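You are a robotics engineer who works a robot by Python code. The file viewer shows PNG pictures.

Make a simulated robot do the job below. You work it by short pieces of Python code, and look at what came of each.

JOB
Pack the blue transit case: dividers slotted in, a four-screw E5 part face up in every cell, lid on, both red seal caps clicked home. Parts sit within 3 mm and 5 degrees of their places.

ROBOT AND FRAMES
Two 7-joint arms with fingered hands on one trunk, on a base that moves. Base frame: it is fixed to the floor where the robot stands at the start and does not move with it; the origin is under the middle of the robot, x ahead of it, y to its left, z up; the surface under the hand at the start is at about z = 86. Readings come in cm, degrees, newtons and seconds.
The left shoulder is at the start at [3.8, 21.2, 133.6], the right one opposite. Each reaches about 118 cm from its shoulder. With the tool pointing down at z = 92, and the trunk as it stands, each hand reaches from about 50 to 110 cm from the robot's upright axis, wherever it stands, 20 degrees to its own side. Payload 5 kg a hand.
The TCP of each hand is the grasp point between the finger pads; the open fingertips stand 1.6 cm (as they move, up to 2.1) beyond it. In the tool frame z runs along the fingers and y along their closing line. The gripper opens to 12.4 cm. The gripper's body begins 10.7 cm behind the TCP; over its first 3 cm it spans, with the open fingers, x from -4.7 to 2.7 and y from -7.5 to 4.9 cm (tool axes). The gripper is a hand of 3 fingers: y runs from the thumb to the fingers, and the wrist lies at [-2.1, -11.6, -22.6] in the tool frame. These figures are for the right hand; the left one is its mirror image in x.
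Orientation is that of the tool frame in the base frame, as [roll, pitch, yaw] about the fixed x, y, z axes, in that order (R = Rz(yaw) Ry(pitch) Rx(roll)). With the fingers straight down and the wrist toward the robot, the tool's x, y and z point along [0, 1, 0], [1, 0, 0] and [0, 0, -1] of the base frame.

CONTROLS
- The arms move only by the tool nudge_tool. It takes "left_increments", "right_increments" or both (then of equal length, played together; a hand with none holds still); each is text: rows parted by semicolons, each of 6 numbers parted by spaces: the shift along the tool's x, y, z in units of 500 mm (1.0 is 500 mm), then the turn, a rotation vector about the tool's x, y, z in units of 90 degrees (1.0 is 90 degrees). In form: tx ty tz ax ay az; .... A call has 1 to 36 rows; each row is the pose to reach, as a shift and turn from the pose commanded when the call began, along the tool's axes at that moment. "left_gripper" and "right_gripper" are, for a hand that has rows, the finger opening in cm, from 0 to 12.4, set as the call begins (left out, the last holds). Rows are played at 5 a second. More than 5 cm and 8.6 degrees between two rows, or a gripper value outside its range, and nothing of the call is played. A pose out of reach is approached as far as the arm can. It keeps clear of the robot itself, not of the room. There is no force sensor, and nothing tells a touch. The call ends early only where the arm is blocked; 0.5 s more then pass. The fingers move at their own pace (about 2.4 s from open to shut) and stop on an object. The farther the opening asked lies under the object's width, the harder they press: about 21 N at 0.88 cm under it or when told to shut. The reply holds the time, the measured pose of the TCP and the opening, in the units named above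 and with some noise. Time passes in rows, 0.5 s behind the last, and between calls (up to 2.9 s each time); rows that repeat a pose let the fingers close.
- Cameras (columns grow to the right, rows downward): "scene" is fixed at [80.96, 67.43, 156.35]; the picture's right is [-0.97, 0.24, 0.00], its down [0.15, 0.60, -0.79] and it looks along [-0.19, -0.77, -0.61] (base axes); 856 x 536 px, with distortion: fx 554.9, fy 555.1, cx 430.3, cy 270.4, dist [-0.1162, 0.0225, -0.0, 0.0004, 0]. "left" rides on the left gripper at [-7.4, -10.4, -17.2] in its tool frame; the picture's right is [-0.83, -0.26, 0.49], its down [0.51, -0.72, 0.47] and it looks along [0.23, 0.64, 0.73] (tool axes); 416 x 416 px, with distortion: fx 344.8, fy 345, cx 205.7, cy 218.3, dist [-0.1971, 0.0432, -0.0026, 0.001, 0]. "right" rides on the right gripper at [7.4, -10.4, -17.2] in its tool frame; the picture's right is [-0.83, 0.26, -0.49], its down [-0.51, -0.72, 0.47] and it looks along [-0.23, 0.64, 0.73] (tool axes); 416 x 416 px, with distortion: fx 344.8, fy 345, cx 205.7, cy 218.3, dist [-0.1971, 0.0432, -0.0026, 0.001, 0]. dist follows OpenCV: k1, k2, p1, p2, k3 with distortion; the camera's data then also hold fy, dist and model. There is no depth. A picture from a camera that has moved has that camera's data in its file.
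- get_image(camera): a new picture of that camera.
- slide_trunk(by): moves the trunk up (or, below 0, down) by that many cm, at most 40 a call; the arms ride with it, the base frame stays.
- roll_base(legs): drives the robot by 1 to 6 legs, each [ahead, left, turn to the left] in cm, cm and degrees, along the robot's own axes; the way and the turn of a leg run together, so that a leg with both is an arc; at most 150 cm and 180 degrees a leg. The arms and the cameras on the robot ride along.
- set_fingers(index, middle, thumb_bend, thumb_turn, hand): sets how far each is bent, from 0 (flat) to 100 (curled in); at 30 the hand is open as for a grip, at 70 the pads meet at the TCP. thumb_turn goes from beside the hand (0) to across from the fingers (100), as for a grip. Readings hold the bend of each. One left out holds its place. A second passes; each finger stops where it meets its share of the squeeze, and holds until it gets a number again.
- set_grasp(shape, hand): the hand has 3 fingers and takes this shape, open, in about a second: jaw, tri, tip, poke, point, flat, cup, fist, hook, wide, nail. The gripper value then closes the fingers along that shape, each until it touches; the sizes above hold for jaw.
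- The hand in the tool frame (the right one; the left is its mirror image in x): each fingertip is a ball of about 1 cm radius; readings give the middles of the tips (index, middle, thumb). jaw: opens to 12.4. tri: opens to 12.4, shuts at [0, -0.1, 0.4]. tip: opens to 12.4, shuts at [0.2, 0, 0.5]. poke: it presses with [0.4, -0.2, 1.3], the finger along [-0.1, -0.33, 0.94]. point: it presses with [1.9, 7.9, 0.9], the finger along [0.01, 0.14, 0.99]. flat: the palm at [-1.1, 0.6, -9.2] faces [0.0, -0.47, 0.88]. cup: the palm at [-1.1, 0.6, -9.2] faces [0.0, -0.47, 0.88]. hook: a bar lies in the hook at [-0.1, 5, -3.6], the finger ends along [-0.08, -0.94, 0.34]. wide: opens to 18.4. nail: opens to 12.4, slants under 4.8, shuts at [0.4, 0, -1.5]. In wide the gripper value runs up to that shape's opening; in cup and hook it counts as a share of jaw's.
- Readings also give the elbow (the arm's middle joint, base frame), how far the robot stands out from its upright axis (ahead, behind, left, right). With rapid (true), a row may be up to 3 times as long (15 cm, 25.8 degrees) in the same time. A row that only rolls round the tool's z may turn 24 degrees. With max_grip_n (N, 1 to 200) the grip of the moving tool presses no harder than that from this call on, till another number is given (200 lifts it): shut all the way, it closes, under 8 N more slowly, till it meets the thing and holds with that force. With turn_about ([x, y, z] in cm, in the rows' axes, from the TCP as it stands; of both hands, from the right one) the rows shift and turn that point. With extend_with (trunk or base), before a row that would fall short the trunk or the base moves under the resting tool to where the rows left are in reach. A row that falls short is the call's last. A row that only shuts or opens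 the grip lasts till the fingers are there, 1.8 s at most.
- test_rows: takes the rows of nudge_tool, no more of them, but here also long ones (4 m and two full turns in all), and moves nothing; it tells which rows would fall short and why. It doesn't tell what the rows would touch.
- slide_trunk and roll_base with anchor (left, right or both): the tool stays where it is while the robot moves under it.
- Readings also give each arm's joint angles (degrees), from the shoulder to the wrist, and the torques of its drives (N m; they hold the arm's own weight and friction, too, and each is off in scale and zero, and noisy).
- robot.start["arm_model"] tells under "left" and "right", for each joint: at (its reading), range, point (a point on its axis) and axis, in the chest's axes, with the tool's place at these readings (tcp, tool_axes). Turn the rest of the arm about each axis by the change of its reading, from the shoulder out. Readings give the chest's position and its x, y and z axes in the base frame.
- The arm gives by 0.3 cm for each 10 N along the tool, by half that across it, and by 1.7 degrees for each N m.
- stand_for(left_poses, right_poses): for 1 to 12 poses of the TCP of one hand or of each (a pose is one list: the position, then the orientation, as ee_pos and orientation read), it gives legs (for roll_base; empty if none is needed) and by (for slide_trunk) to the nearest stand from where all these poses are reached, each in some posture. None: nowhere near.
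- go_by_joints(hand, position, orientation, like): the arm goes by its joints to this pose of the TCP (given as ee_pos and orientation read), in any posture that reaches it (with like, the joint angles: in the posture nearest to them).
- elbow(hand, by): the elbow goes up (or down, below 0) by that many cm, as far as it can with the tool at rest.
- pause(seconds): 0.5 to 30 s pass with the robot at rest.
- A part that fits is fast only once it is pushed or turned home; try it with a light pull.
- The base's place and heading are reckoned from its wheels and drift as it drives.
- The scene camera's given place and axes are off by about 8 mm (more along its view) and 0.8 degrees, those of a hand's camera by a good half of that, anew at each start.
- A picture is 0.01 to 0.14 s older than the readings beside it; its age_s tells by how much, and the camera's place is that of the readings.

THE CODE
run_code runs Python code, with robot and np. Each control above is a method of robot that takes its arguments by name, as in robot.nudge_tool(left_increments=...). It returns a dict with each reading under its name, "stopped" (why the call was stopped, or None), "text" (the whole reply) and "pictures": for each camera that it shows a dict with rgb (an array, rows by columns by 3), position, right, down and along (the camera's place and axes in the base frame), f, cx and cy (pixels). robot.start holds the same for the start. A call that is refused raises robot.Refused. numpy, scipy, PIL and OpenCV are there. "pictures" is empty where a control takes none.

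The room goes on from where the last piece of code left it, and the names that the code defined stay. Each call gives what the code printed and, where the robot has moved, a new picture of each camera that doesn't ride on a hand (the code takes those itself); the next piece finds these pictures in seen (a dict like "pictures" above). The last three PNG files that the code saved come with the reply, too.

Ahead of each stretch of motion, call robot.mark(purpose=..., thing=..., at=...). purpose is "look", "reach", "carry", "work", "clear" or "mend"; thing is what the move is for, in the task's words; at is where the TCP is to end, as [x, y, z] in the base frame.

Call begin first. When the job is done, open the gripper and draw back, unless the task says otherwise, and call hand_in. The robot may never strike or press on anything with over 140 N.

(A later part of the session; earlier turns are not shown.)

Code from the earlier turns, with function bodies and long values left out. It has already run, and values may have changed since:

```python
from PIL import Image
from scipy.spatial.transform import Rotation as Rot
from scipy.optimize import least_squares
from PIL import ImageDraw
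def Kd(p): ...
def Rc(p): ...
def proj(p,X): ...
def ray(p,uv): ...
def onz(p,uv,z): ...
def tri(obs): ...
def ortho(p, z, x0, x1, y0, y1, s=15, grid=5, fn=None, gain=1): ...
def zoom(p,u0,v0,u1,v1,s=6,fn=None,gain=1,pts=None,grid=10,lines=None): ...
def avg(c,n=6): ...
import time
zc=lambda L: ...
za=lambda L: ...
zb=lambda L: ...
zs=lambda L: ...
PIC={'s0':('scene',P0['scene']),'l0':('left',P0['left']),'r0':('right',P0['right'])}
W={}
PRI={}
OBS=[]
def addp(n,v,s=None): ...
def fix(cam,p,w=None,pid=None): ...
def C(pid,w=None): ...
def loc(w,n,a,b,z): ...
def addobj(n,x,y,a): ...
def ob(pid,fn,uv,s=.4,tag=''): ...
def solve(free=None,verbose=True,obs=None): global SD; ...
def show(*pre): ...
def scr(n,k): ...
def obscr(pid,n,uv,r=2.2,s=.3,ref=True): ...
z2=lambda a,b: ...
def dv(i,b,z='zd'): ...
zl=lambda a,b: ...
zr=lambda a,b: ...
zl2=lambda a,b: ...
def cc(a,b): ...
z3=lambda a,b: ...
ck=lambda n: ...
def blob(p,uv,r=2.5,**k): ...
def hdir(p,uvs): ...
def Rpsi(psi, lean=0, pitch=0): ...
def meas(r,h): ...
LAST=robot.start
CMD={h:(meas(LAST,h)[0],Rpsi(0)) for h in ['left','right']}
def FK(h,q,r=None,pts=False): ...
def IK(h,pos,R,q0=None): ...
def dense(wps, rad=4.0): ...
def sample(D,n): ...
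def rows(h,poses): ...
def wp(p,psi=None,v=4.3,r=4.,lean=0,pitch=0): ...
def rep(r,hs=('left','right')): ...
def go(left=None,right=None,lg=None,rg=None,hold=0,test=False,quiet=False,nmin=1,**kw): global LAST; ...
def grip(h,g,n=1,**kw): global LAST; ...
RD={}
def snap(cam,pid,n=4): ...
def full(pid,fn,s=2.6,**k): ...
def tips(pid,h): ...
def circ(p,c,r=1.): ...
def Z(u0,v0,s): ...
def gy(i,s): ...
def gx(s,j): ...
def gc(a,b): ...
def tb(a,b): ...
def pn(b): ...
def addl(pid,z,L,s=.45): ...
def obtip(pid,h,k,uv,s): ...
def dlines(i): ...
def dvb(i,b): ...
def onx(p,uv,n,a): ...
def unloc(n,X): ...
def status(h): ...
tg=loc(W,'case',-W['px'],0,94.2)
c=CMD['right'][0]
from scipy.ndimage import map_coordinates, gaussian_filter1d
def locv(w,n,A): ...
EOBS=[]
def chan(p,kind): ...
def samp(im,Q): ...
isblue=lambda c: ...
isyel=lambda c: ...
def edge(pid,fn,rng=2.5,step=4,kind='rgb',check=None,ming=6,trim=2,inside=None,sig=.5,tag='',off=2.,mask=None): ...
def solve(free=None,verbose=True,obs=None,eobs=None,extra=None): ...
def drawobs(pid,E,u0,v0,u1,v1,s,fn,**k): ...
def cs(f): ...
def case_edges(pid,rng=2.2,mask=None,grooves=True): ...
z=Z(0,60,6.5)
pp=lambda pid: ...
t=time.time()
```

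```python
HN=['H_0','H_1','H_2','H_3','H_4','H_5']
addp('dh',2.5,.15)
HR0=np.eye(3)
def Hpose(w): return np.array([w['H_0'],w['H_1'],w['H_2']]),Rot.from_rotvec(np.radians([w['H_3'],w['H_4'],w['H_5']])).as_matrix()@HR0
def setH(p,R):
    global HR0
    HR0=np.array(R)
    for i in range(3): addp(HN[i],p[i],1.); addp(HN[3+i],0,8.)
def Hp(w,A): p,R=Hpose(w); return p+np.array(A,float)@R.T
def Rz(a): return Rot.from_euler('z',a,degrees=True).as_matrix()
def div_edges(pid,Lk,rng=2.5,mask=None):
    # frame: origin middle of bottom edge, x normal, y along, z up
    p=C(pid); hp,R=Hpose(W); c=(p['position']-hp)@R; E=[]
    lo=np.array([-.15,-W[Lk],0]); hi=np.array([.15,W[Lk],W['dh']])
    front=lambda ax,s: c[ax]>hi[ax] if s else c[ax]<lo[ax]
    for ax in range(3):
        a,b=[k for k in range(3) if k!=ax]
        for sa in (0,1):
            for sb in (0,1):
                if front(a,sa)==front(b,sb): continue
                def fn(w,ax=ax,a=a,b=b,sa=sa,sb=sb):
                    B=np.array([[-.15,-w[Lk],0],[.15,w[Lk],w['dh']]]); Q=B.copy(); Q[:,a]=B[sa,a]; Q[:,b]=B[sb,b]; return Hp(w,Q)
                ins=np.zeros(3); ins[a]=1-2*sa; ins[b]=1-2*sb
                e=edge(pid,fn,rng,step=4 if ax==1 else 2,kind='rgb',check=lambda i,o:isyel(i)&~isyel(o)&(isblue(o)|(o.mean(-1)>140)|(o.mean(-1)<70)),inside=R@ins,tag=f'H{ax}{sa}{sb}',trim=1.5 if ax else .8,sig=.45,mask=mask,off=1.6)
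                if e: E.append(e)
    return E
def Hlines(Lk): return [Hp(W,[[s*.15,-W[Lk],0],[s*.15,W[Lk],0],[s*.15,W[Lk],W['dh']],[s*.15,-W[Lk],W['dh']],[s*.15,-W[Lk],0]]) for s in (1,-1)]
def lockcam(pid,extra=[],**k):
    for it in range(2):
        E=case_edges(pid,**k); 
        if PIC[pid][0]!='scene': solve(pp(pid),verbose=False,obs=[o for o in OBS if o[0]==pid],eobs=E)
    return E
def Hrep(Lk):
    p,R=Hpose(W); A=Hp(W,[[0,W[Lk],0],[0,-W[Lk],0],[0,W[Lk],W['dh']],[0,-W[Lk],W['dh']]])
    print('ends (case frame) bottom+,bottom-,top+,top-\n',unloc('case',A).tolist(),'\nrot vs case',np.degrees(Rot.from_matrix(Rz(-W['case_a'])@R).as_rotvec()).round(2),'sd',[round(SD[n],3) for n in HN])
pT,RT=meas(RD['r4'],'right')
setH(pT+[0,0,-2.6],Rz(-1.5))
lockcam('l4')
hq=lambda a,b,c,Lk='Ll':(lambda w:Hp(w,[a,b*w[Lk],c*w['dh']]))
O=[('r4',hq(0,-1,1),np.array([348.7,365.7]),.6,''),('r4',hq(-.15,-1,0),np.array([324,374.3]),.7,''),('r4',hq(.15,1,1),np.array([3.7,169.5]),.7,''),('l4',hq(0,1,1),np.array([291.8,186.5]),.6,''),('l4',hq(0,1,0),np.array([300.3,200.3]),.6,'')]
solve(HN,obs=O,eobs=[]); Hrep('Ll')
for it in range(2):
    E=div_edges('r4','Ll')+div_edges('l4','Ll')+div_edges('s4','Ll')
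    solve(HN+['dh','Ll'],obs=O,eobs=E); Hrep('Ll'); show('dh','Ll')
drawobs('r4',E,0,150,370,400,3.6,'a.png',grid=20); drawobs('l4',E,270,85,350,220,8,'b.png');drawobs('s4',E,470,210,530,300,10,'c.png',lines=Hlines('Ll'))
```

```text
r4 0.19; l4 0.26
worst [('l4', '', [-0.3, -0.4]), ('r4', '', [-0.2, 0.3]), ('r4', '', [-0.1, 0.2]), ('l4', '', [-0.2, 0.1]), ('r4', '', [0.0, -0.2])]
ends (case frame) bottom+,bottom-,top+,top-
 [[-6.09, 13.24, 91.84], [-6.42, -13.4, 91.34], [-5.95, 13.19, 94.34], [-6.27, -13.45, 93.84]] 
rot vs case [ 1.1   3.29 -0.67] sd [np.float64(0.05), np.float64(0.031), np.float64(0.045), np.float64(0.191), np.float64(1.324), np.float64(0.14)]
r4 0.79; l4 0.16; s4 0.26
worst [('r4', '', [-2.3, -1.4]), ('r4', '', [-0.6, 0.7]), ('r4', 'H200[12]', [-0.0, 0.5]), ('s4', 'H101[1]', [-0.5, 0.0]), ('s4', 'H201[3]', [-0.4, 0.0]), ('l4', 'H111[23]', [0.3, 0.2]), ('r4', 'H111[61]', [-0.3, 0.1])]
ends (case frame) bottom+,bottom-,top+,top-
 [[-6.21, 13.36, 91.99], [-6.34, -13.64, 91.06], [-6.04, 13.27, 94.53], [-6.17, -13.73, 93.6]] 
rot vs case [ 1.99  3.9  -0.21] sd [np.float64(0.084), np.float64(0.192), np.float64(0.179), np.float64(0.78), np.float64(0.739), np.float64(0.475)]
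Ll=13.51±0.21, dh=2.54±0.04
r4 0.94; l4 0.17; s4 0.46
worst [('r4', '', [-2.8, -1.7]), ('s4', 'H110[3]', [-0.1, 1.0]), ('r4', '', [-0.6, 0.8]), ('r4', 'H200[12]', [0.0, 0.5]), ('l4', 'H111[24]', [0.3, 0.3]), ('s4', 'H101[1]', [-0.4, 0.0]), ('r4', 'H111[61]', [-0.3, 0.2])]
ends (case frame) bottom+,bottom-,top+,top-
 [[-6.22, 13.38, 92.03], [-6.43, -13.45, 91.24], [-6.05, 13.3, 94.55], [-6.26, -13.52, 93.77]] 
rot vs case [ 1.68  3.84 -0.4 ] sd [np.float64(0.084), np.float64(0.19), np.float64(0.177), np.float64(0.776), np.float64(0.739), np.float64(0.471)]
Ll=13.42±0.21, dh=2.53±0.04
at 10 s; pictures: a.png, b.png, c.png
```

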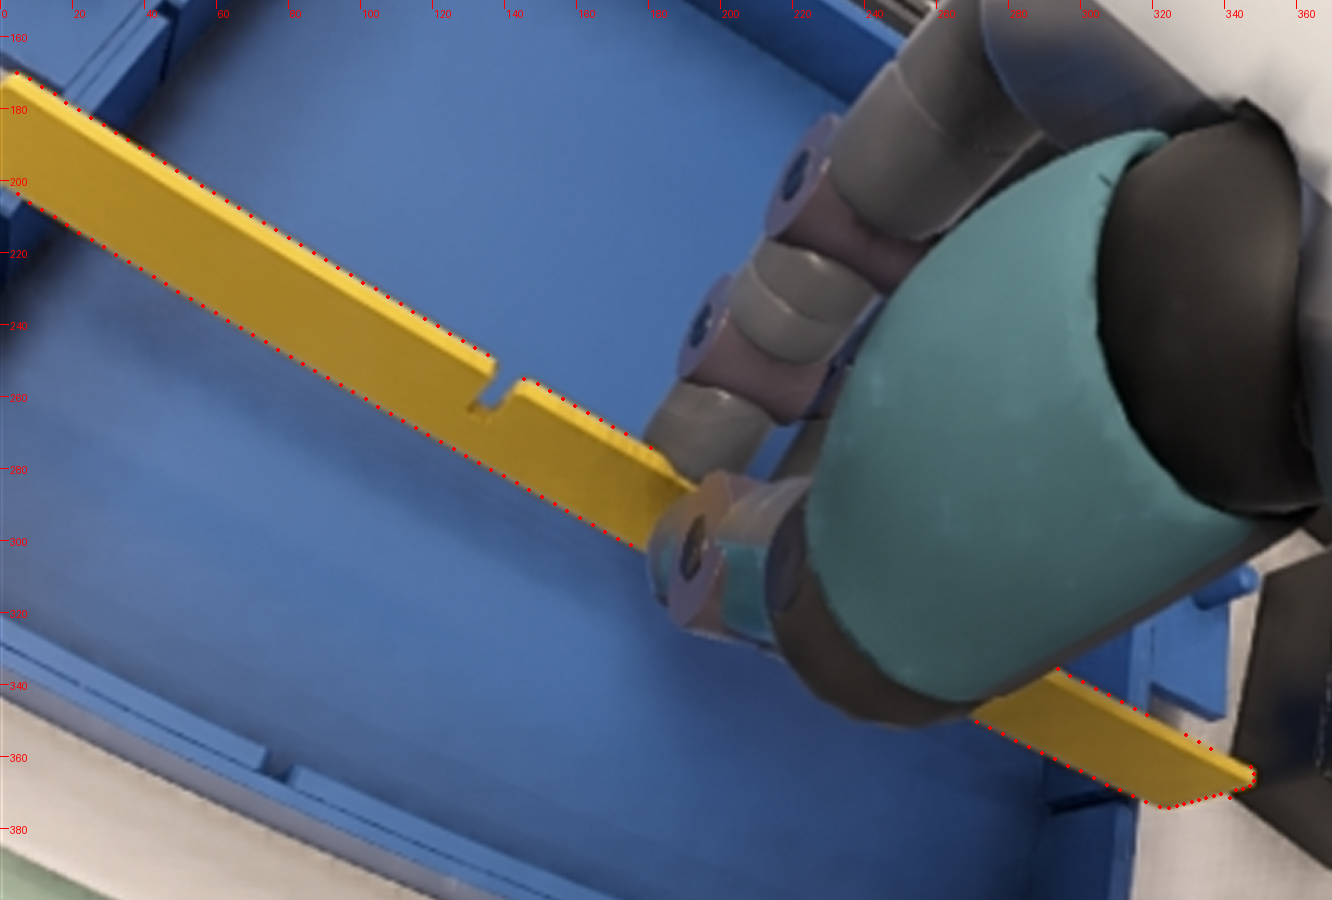

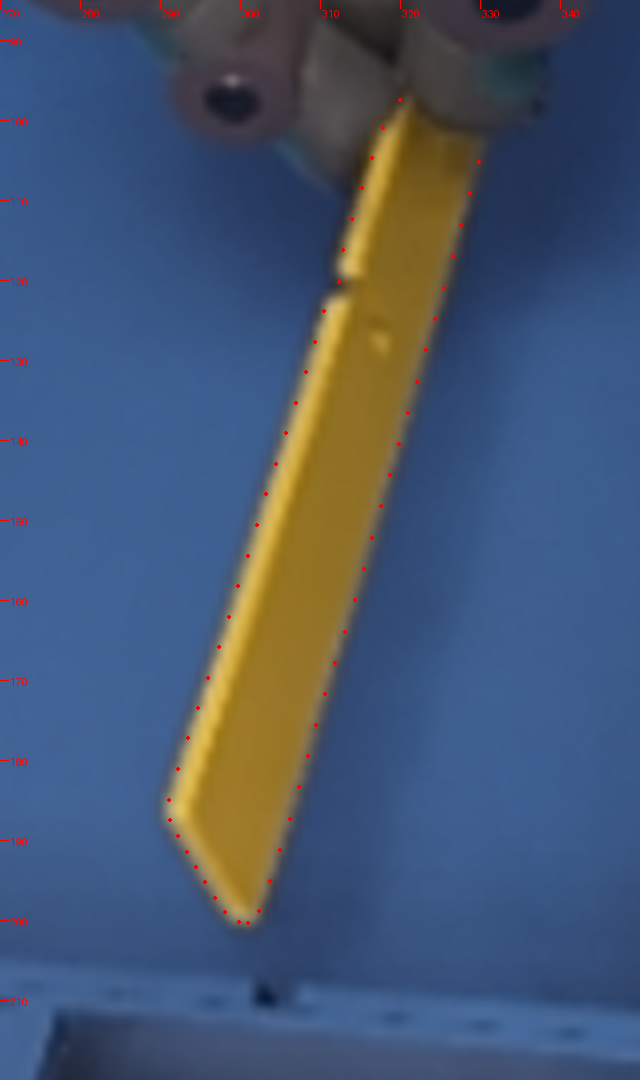

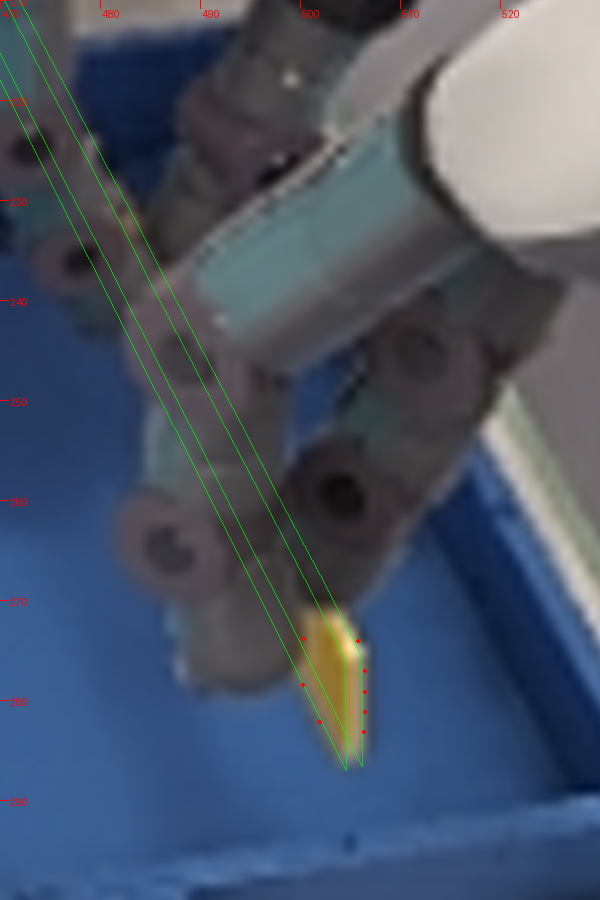

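```python
W['Ll']=13.33
hn=lambda a,b,c:(lambda w:Hp(w,[a,b,c*w['dh']]))
O2=O+[('r4',hn(.15,4.4,1),np.array([141.8,253.0]),.7,'n'),('l4',hn(0,4.4,1),np.array([312.9,120.6]),.6,'n')]
for it in range(2):
    E=div_edges('r4','Ll')+div_edges('l4','Ll')+div_edges('s4','Ll')
    rr=solve(HN+['dh'],obs=O2,eobs=E); Hrep('Ll'); show('dh')
print([(a,b,k.round(1).tolist()) for a,b,k in rr])
print('tips in divider frame',((tips('r4','right')-Hpose(W)[0])@Hpose(W)[1]).round(2))
zoom(C('r4'),0,160,50,230,14,'a.png',lines=Hlines('Ll'),gain=1.3)
zoom(C('r4'),280,335,360,385,14,'b.png',lines=Hlines('Ll'),gain=1.3)
```

```text
r4 1.05; l4 0.41; s4 0.52
worst [('r4', 'n', [-2.5, -1.9]), ('r4', '', [-2.2, -1.2]), ('l4', 'n', [0.1, -1.3]), ('r4', '', [-0.7, 0.8]), ('s4', 'H110[3]', [0.1, 1.1]), ('s4', 'H101[1]', [-0.6, 0.0]), ('s4', 'H201[4]', [-0.4, 0.0])]
ends (case frame) bottom+,bottom-,top+,top-
 [[-6.2, 13.33, 91.98], [-6.49, -13.32, 91.36], [-6.04, 13.27, 94.52], [-6.33, -13.38, 93.89]] 
rot vs case [ 1.37  3.72 -0.58] sd [np.float64(0.021), np.float64(0.031), np.float64(0.045), np.float64(0.091), np.float64(0.644), np.float64(0.049)]
dh=2.54±0.04
r4 1.04; l4 0.39; s4 0.51
worst [('r4', 'n', [-2.5, -1.8]), ('r4', '', [-2.2, -1.2]), ('l4', 'n', [0.1, -1.3]), ('r4', '', [-0.7, 0.8]), ('s4', 'H110[3]', [0.0, 1.0]), ('s4', 'H101[1]', [-0.5, 0.0]), ('r4', 'H200[11]', [0.0, 0.5])]
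ends (case frame) bottom+,bottom-,top+,top-
 [[-6.2, 13.33, 91.98], [-6.49, -13.32, 91.36], [-6.03, 13.27, 94.51], [-6.33, -13.38, 93.89]] 
rot vs case [ 1.35  3.75 -0.59] sd [np.float64(0.021), np.float64(0.031), np.float64(0.045), np.float64(0.09), np.float64(0.641), np.float64(0.049)]
dh=2.54±0.04
[('r4', '', [-0.1, 0.1]), ('r4', '', [-0.7, 0.8]), ('r4', '', [-2.2, -1.2]), ('r4', 'n', [-2.5, -1.8]), ('r4', 'H001[2]', [0.2, 0.0]), ('r4', 'H100[65]', [0.1, 0.1]), ('r4', 'H111[61]', [-0.3, 0.2]), ('r4', 'H200[11]', [0.0, 0.5]), ('l4', '', [-0.1, -0.1]), ('l4', '', [0.1, -0.2]), ('l4', 'n', [0.1, -1.3]), ('l4', 'H010[2]', [-0.3, 0.0]), ('l4', 'H100[25]', [-0.3, 0.1]), ('l4', 'H111[23]', [0.2, 0.2]), ('l4', 'H211[7]', [-0.3, 0.2]), ('s4', 'H101[1]', [-0.5, 0.0]), ('s4', 'H110[3]', [0.0, 1.0]), ('s4', 'H201[4]', [-0.4, 0.0])]
tips in divider frame [[ 0.93  0.91  2.15]
 [ 0.9  -1.44  2.13]
 [-0.84  0.07  2.12]]
at 10 s; pictures: a.png, b.png
```

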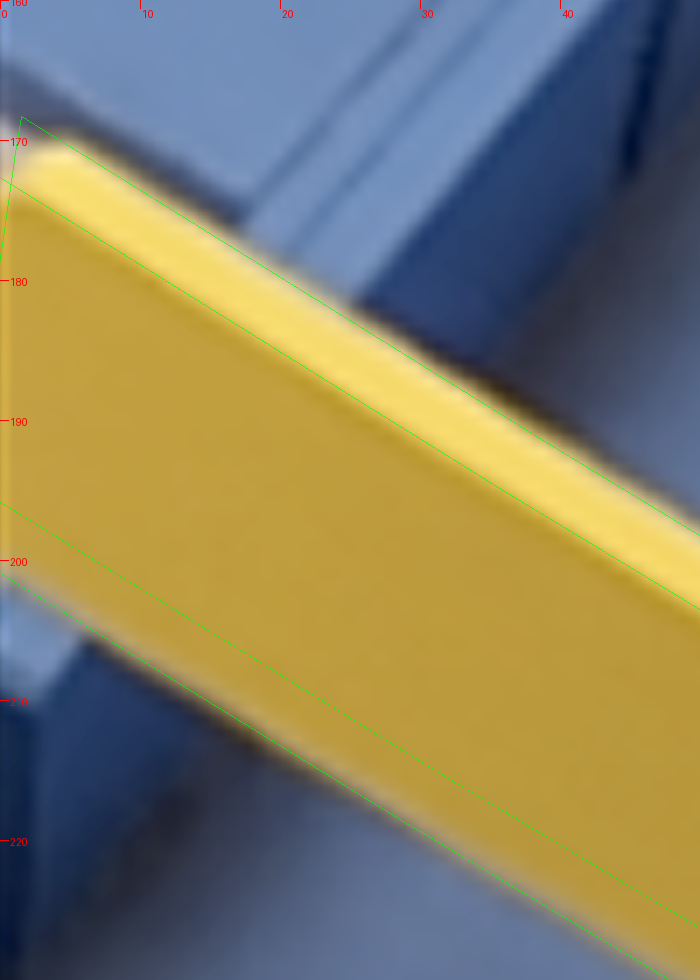

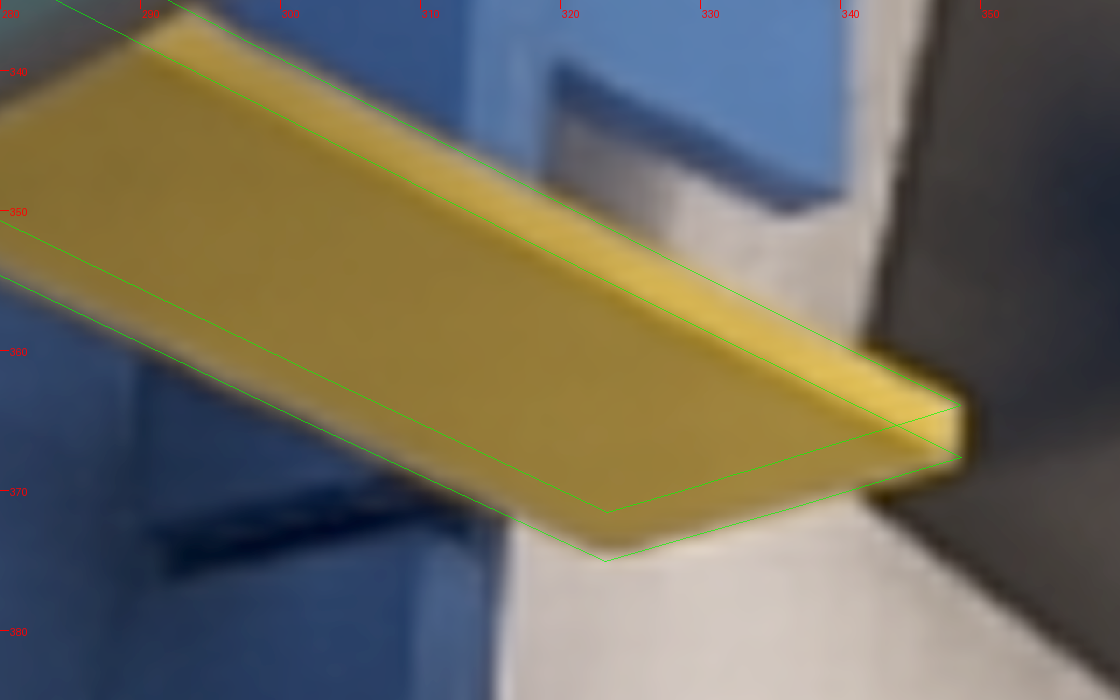

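```python
def unbias(E,b=.25): return [(e[0],e[1],e[2],e[3]-b*e[4],e[4],e[5],e[6]) for e in E]
O3=[(o[0],o[1],o[2],.35,o[4]) for o in O2]
solve(HN+['dh'],obs=O3,eobs=unbias(E)); Hrep('Ll'); show('dh')
def toH(h,pt,Rt,v=1.,r=.3):
    p,R=Hpose(W); dR=Rt@R.T; pc,Rc_=HCMD
    return wp(np.array(pt)+dR@(pc-p),dR@Rc_,v,r)
HCMD=CMD['right']
go(right=[toH('right',loc(W,'case',-W['px'],0,W['zc']+.3),Rz(W['case_a']),v=.7)],nmin=3); status('right')
def carryH(h,r_old,r_new):
    p0,R0=meas(r_old,h); p1,R1=meas(r_new,h); p,R=Hpose(W); dR=R1@R0.T; setH(p1+dR@(p-p0),dR@R)
carryH('right',RD['r4'],LAST)
snap('right','r5');snap('left','l5');snap('scene','s5'); lockcam('r5'); lockcam('l5'); Hrep('Ll')
zoom(C('r5'),0,150,160,280,8,'a.png',lines=Hlines('Ll'),gain=1.3)
zoom(C('r5'),280,325,380,395,12,'b.png',lines=Hlines('Ll'),gain=1.3)
zoom(C('l5'),270,110,350,225,10,'c.png',lines=Hlines('Ll'),gain=1.3)
```

```text
r4 0.61; l4 0.42; s4 0.60
worst [('r4', 'n', [-1.7, -1.1]), ('l4', 'n', [0.1, -1.2]), ('s4', 'H110[3]', [0.6, 1.0]), ('r4', '', [-0.8, 0.1]), ('s4', 'H101[1]', [-0.7, 0.0]), ('l4', '', [0.1, -0.6]), ('r4', '', [-0.4, 0.5])]
ends (case frame) bottom+,bottom-,top+,top-
 [[-6.16, 13.26, 91.93], [-6.44, -13.4, 91.32], [-6.0, 13.2, 94.42], [-6.28, -13.45, 93.81]] 
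rot vs case [ 1.32  3.69 -0.56] sd [np.float64(0.019), np.float64(0.021), np.float64(0.038), np.float64(0.08), np.float64(0.555), np.float64(0.047)]
dh=2.49±0.04
right t=11.3 pos [ 50.6  -17.33  92.87] err [ 0.01 -0.19 -0.16] rot [ 0.03 -0.12  0.09] gap 0.26 elbow [11.81, -49.44, 95.66] q [23.4, 37.9, -27.4, 139.5, 10.5, -92.8, 44.5]
tips [[0.82, 0.84, 0.38], [-1.47, 0.78, 0.45], [-0.08, -0.94, 0.17]] tq [19.67, 14.55, 14.1, 9.1, -0.52, 0.84, 0.08]
ends (case frame) bottom+,bottom-,top+,top-
 [[-6.14, 13.14, 90.35], [-6.06, -13.52, 90.33], [-6.14, 13.14, 92.84], [-6.05, -13.52, 92.83]] 
rot vs case [0.03 0.09 0.18] sd [np.float64(0.019), np.float64(0.021), np.float64(0.038), np.float64(0.08), np.float64(0.555), np.float64(0.047)]
at 11 s; pictures: scene, a.png, b.png, c.png
```

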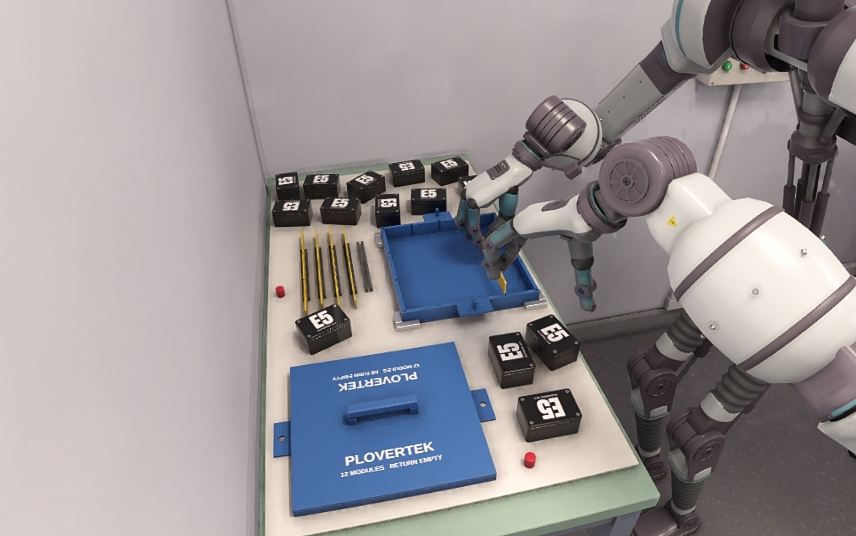

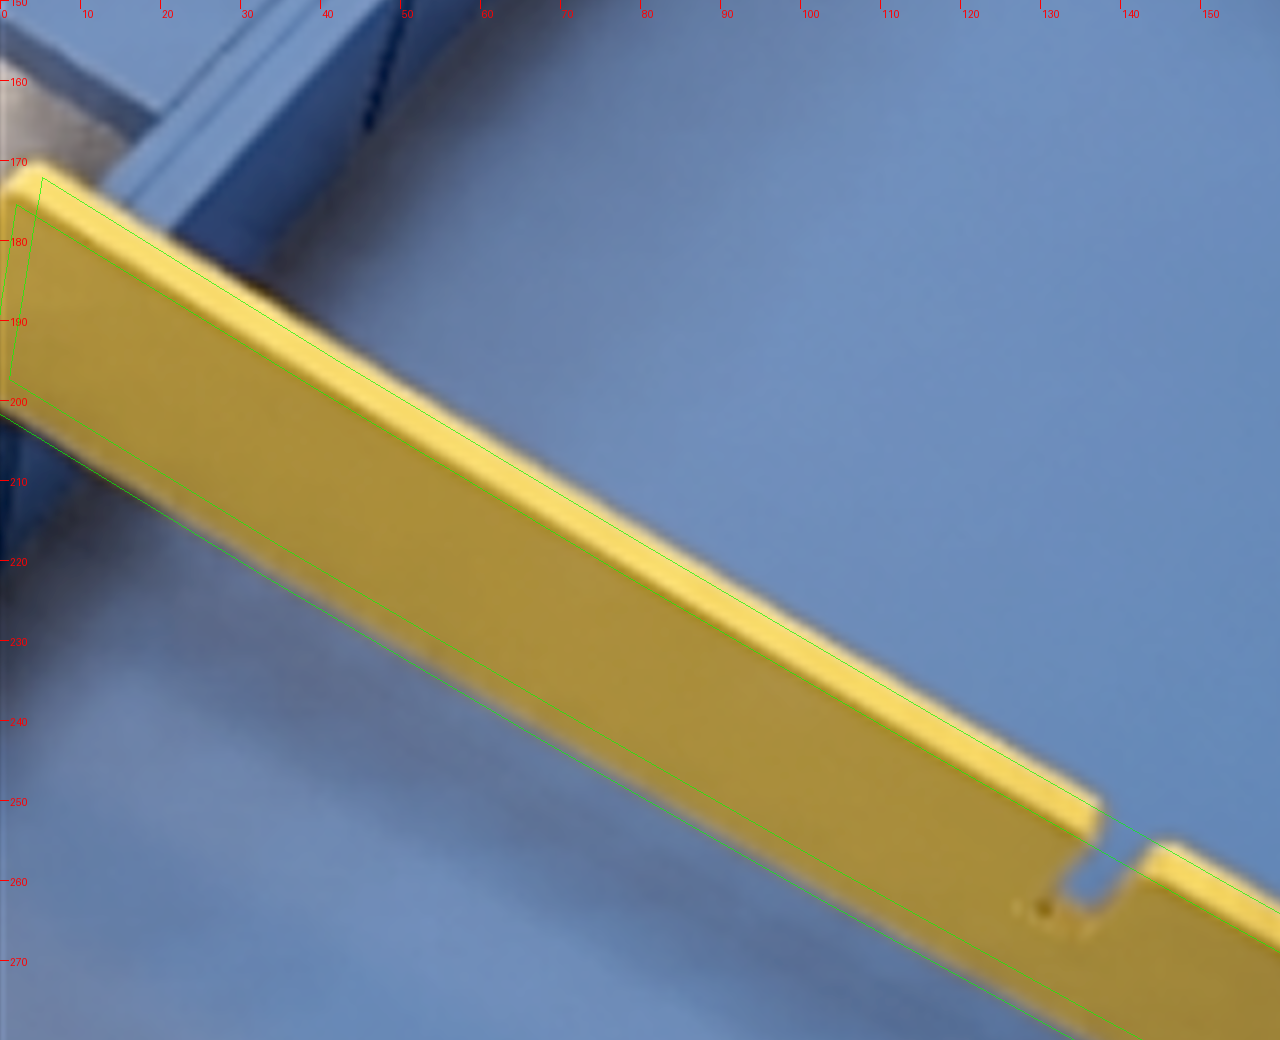

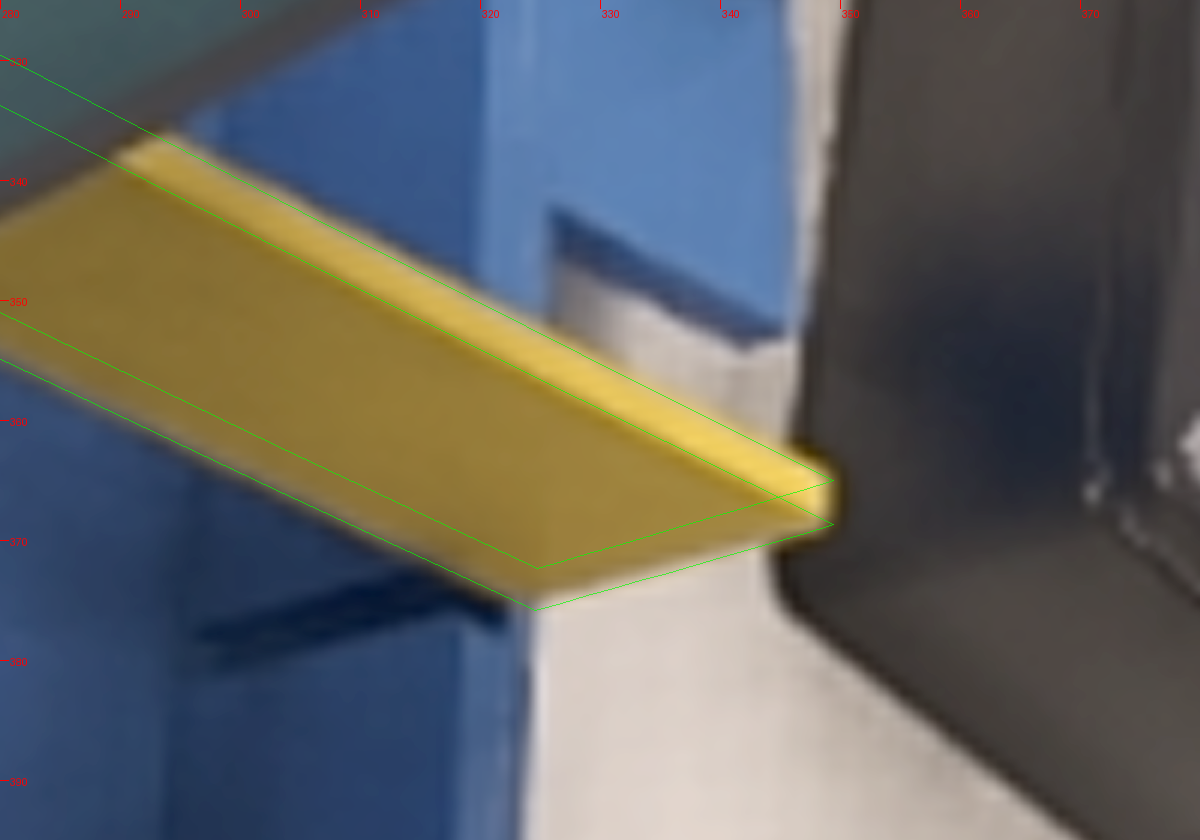

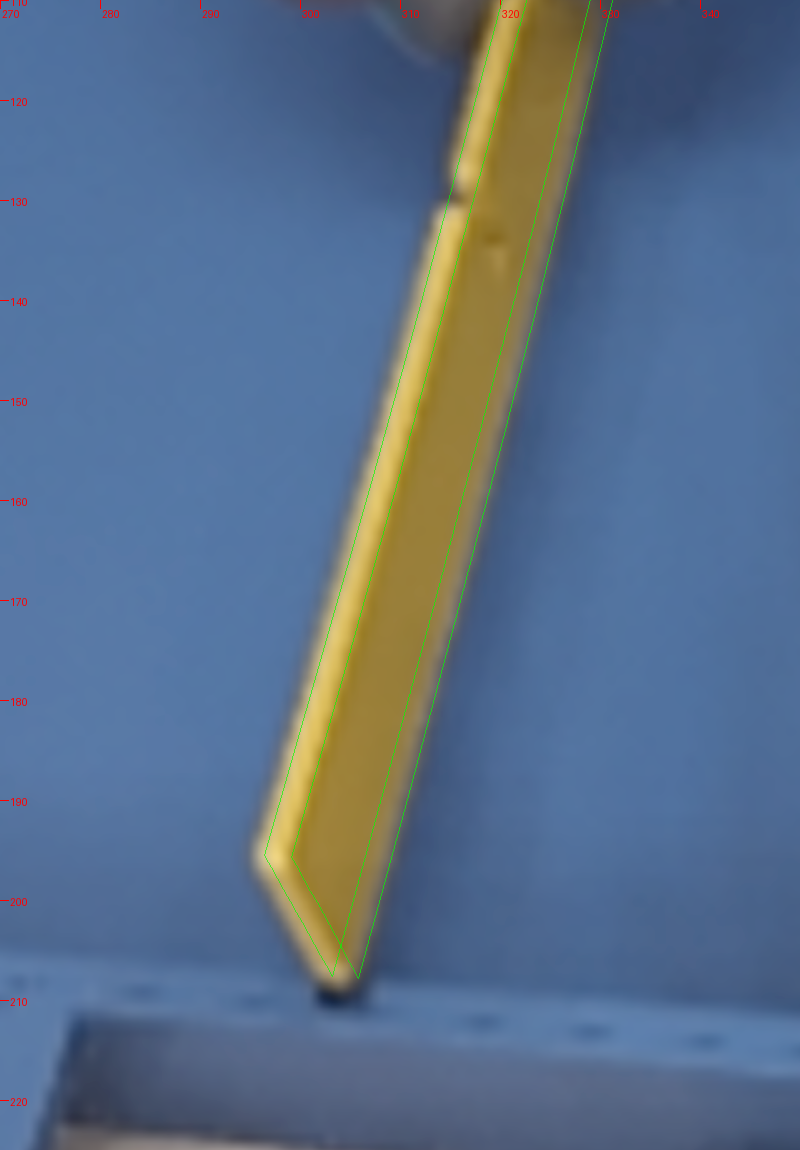

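```python
for n in list(PRI):
    if n[0] in 'lr' and n[1].isdigit(): PRI[n]=(0,.07 if '_t' in n else .15)
def snap(cam,pid,n=4):
    rs=[robot.get_image(camera=cam) for i in range(n)]; ps=[r['pictures'][cam] for r in rs]
    p=dict(ps[-1]); p['rgb']=np.mean([q['rgb'].astype(float) for q in ps],0).round().astype(np.uint8)
    PIC[pid]=(cam,p); RD[pid]=LAST
    if cam!='scene':
        for i in range(3): addp(f'{pid}_t{i}',0,.07); addp(f'{pid}_r{i}',0,.15)
    return C(pid)
Er=lockcam('r5'); El=lockcam('l5'); show('r5','l5')
O=[('r5',hq(0,-1,1),np.array([348.7,365.9]),.4,''),('r5',hq(.15,1,1),np.array([4.2,169.6]),.4,''),('r5',hn(.15,4.4,1),np.array([141.6,252.3]),.6,'n'),('l5',hq(0,1,1),np.array([297.2,195.8]),.5,''),('l5',hq(0,1,0),np.array([303.7,208.6]),.5,'')]
for it in range(2):
    E=unbias(div_edges('r5','Ll')+div_edges('l5','Ll')+div_edges('s5','Ll'))
    rr=solve(HN+pp('r5')+pp('l5'),obs=O,eobs=E+Er+El,verbose=it); 
Hrep('Ll')
def glines():
    L=[]
    for s in (1,-1):
        for i in (-1,0,1): L.append(locv(W,'case',[[i*W['px']+a,s*b,W['zc']] for a,b in [(-.22,13.03),(-.22,13.43),(.22,13.43),(.22,13.03)]]))
        for j in (-.5,.5): L.append(locv(W,'case',[[s*b,j*W['py']+a,W['zc']] for a,b in [(-.22,12.03),(-.22,12.43),(.22,12.43),(.22,12.03)]]))
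    return L
zoom(C('r5'),0,125,80,225,12,'a.png',lines=Hlines('Ll')+glines(),gain=1.3)
zoom(C('r5'),290,345,360,395,16,'b.png',lines=Hlines('Ll')+glines(),gain=1.3)
zoom(C('l5'),245,185,325,225,16,'c.png',lines=Hlines('Ll')+glines(),gain=1.3)
```

```text
r5_t0=0.07±0.05, r5_r0=-0.09±0.05, r5_t1=-0.07±0.03, r5_r1=0.13±0.09, r5_t2=-0.11±0.01, r5_r2=0.11±0.04, l5_t0=-0.02±0.05, l5_r0=0.13±0.07, l5_t1=-0.08±0.05, l5_r1=-0.02±0.06, l5_t2=-0.10±0.05, l5_r2=-0.05±0.05
r5 0.16; l5 0.17; s5 0.09
worst [('l5', 'ix11[8]', [-0.1, 0.6]), ('r5', '', [-0.0, 0.5]), ('l5', 'iy-11.5[4]', [0.2, 0.5]), ('r5', 'n', [0.2, 0.5]), ('r5', 'gx10.5-1[5]', [-0.5, 0.1]), ('l5', '', [0.0, -0.4]), ('r5', '', [-0.3, 0.0])]
ends (case frame) bottom+,bottom-,top+,top-
 [[-6.12, 13.27, 90.48], [-6.06, -13.39, 90.35], [-6.13, 13.26, 92.98], [-6.06, -13.4, 92.85]] 
rot vs case [ 0.28 -0.14  0.13] sd [np.float64(0.015), np.float64(0.018), np.float64(0.022), np.float64(0.095), np.float64(0.359), np.float64(0.061)]
at 11 s; pictures: a.png, b.png, c.png
```

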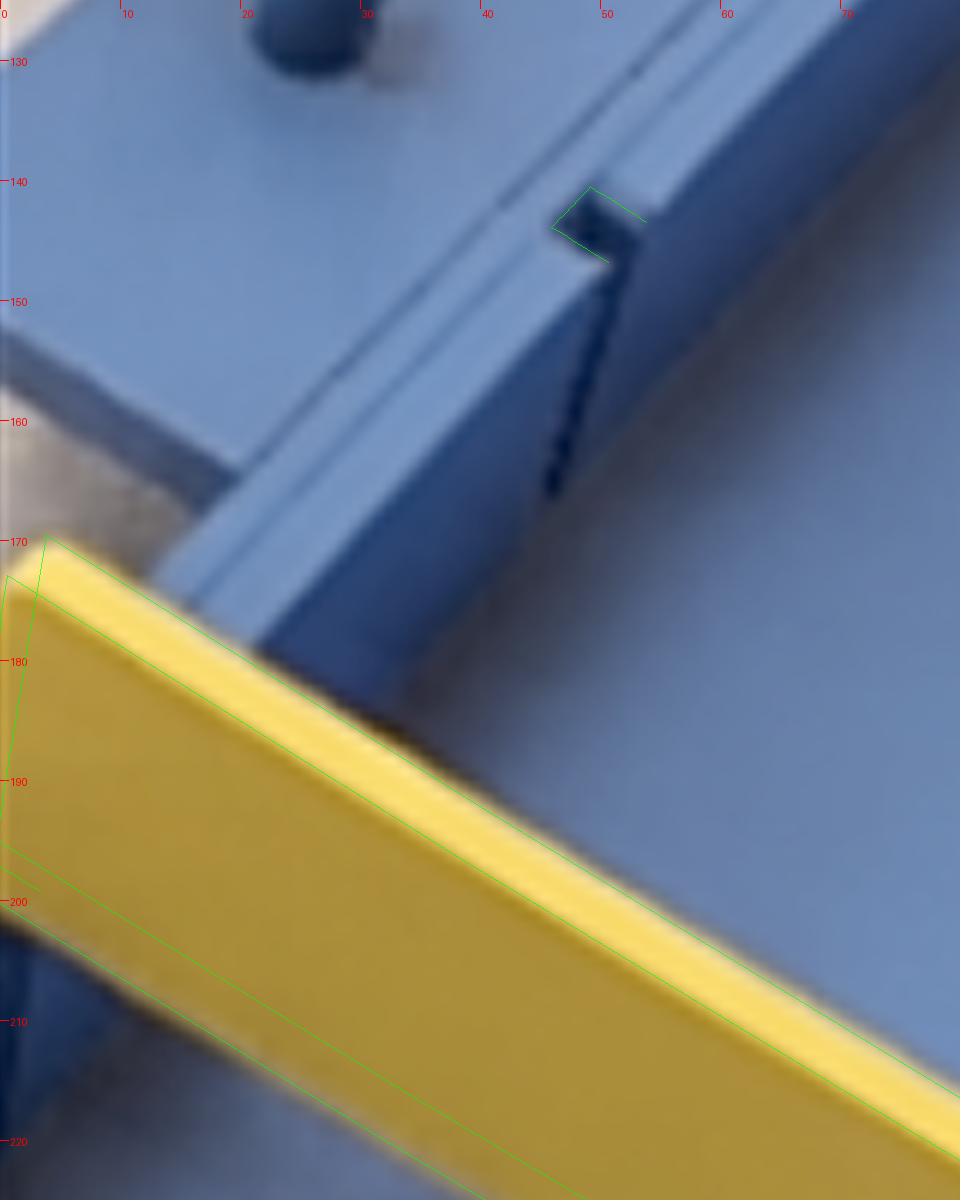

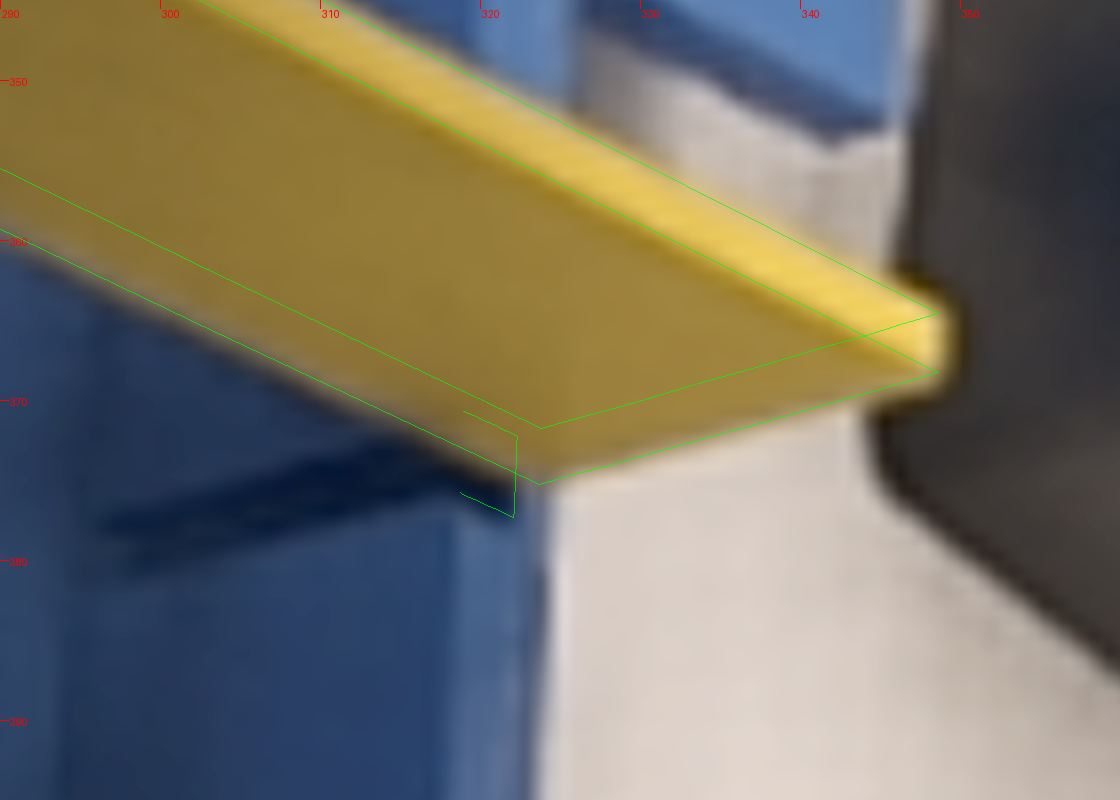

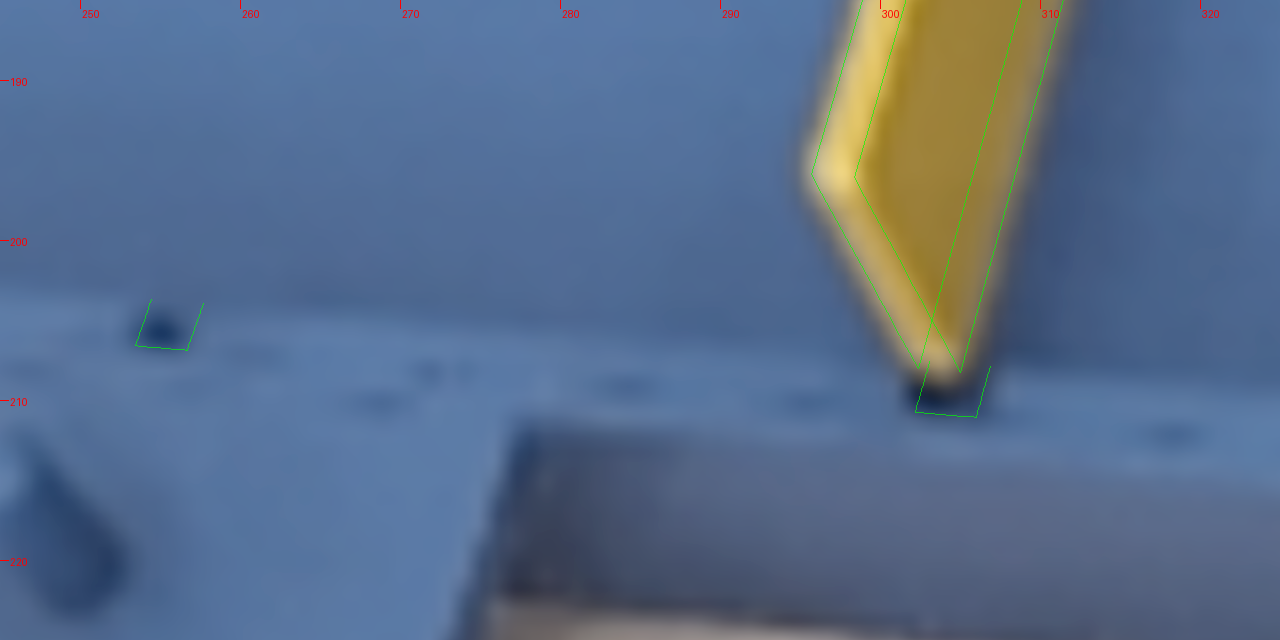

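```python
robot.mark(purpose='work',thing='long divider',at=list(loc(W,'case',-W['px'],0,90)))
HCMD=CMD['right']
Rcase=Rz(W['case_a'])
go(right=[toH('right',loc(W,'case',-W['px'],0,W['zc']+.15),Rcase,v=.3,r=.05),toH('right',loc(W,'case',-W['px'],0,W['zc']-.7),Rcase,v=.4)]); status('right')
snap('right','r6');snap('left','l6')
def ymask(pid): return isyel(PIC[pid][1]['rgb'].astype(float))
def cmpimg(a,b,fn,s=3):
    A,B=ymask(a),ymask(b); im=PIC[b][1]['rgb'].copy(); im[A&~B]=(255,0,0); im[B&~A]=(0,255,0)
    Image.fromarray(im).resize((416*s,416*s),Image.NEAREST).save(fn)
cmpimg('r5','r6','a.png'); zoom(C('l6'),270,110,350,225,8,'c.png',gain=1.3)
```

```text
right t=12.2 pos [ 50.52 -17.2   92.08] err [-0.07 -0.13  0.02] rot [-0.09 -0.06  0.11] gap 0.27 elbow [11.43, -49.22, 95.64] q [22.9, 37.7, -28.2, 138.8, 9.2, -92.1, 44.5]
tips [[0.82, 0.84, 0.38], [-1.47, 0.78, 0.45], [-0.03, -1.13, 0.18]] tq [21.06, 14.82, 13.09, 8.57, -0.51, 0.69, -0.02]
at 12 s; pictures: scene, a.png, c.png
```

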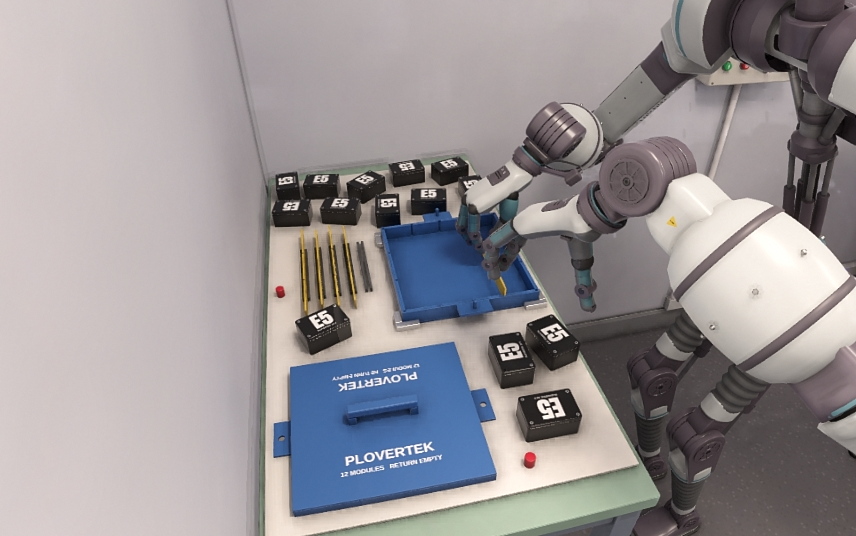

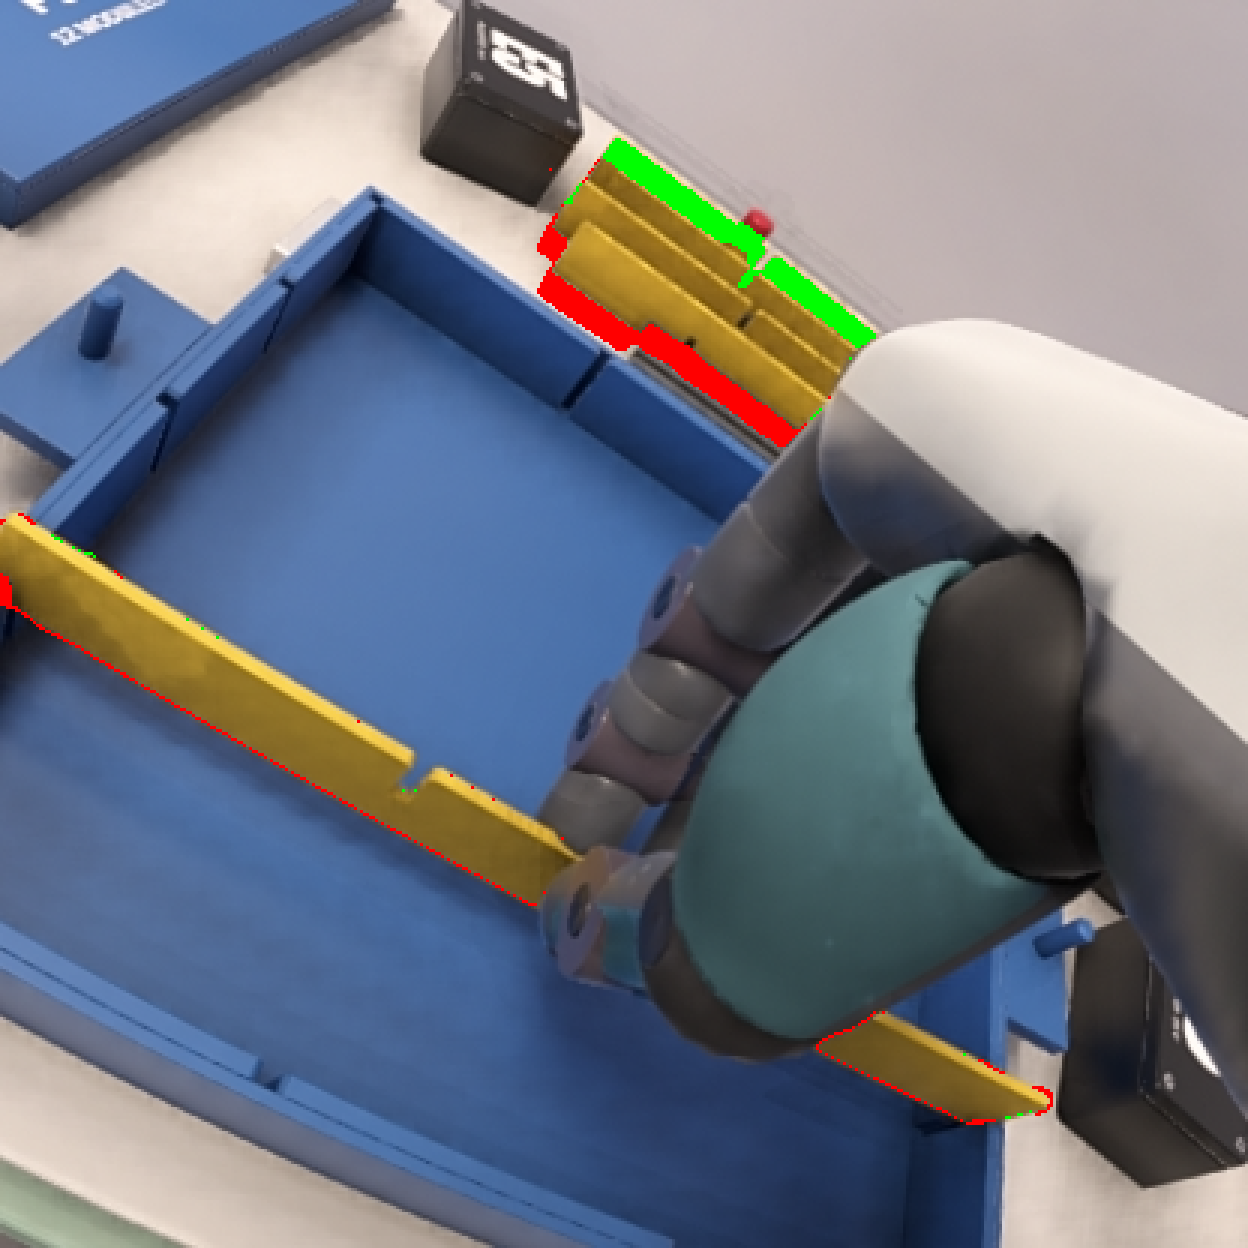

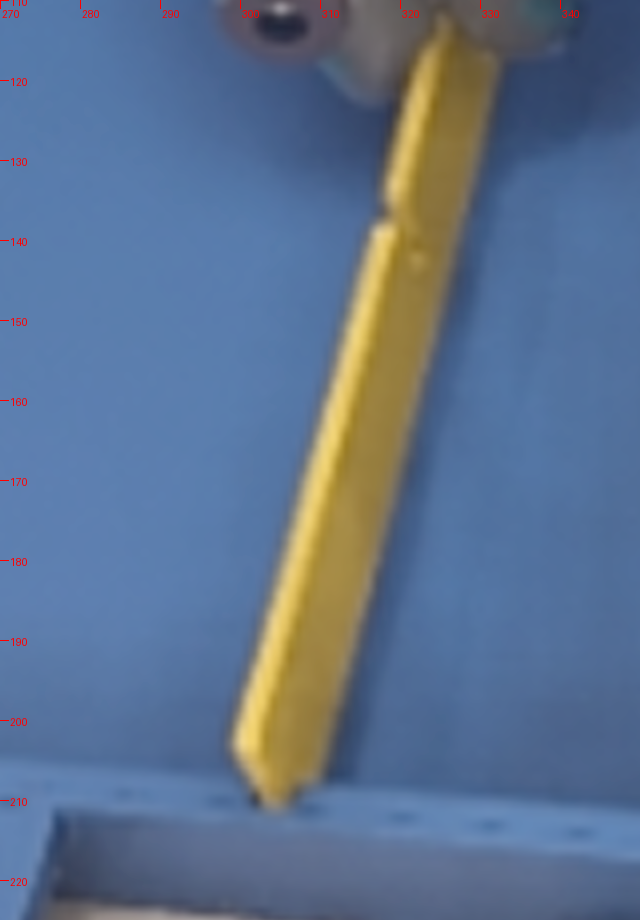

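```python
zf=onx(C('r4'),Z(0,60,6.5)(1172,531),'case',W['hx']-W['wt'])[2]; zf2=onx(C('r4'),Z(0,60,6.5)(900,378),'case',W['hx']-W['wt'])[2]; print('floor',zf,zf2)
W['zf']=float(np.clip(zf,87.25,87.6))
go(right=[toH('right',loc(W,'case',-W['px'],0,W['zf']-.12),Rcase,v=.8)]); status('right')
robot.mark(purpose='clear',thing='long divider',at=list(CMD['right'][0]+[0,0,4]))
grip('right',1.3)
c=CMD['right']; n=loc(W,'d2',-.05,0.1,91.6)
robot.mark(purpose='reach',thing='long divider',at=[n[0],n[1],89.6])
go(right=[wp(c[0]+[0,0,5.5],c[1],v=3,r=3),wp(n+[-1,0,3.5],-1.45,r=3),wp(n,-1.45,v=2)]); status('right')
snap('right','r7');snap('left','l7');snap('scene','s7')
zoom(C('r7'),0,100,416,416,3.2,'a.png',lines=sum([dlines(i) for i in range(1,5)],[]),gain=1.2,grid=20)
zoom(C('l7'),170,25,410,250,5,'b.png',gain=1.2,lines=[locv(W,'case',[[-W['px'],-13.33,W['zf']+2.5],[-W['px'],13.33,W['zf']+2.5]])])
```

```text
floor 87.6263872376564 87.32918940604102
right t=13.1 pos [ 50.59 -17.18  89.98] err [ 0.   -0.11 -0.11] rot [-0.19  0.05  0.11] gap 0.27 elbow [10.51, -49.15, 95.27] q [21.3, 37.8, -28.7, 137.3, 7.8, -89.4, 44.7]
tips [[0.82, 0.84, 0.38], [-1.47, 0.78, 0.45], [-0.03, -1.13, 0.18]] tq [19.25, 13.65, 13.5, 9.75, -0.53, 0.68, -0.01]
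right t=14.6 pos [ 50.58 -17.18  90.03] err [-0.01 -0.11 -0.06] rot [-0.19 -0.15  0.12] gap 1.11 elbow [10.51, -49.15, 95.27] q [21.3, 37.8, -28.7, 137.4, 7.8, -89.4, 44.7]
tips [[0.81, 1.6, 0.48], [-1.55, 1.4, 0.49], [-0.16, -1.65, 0.33]] [65.0, 66.0, 66.0, 100.0]
right t=17.2 pos [ 79.95 -22.98  91.68] err [-0.11 -0.09  0.08] rot [-0.2   0.    0.25] gap 1.27 elbow [30.41, -41.99, 99.68] q [49.9, 28.0, -26.4, 94.8, 22.9, -79.8, 27.0]
tips [[0.81, 1.6, 0.48], [-1.59, 1.59, 0.48], [-0.06, -1.81, 0.49]] tq [43.57, 11.91, 16.05, 10.21, -0.18, 0.77, -0.04]
at 17 s; pictures: scene, a.png, b.png
```

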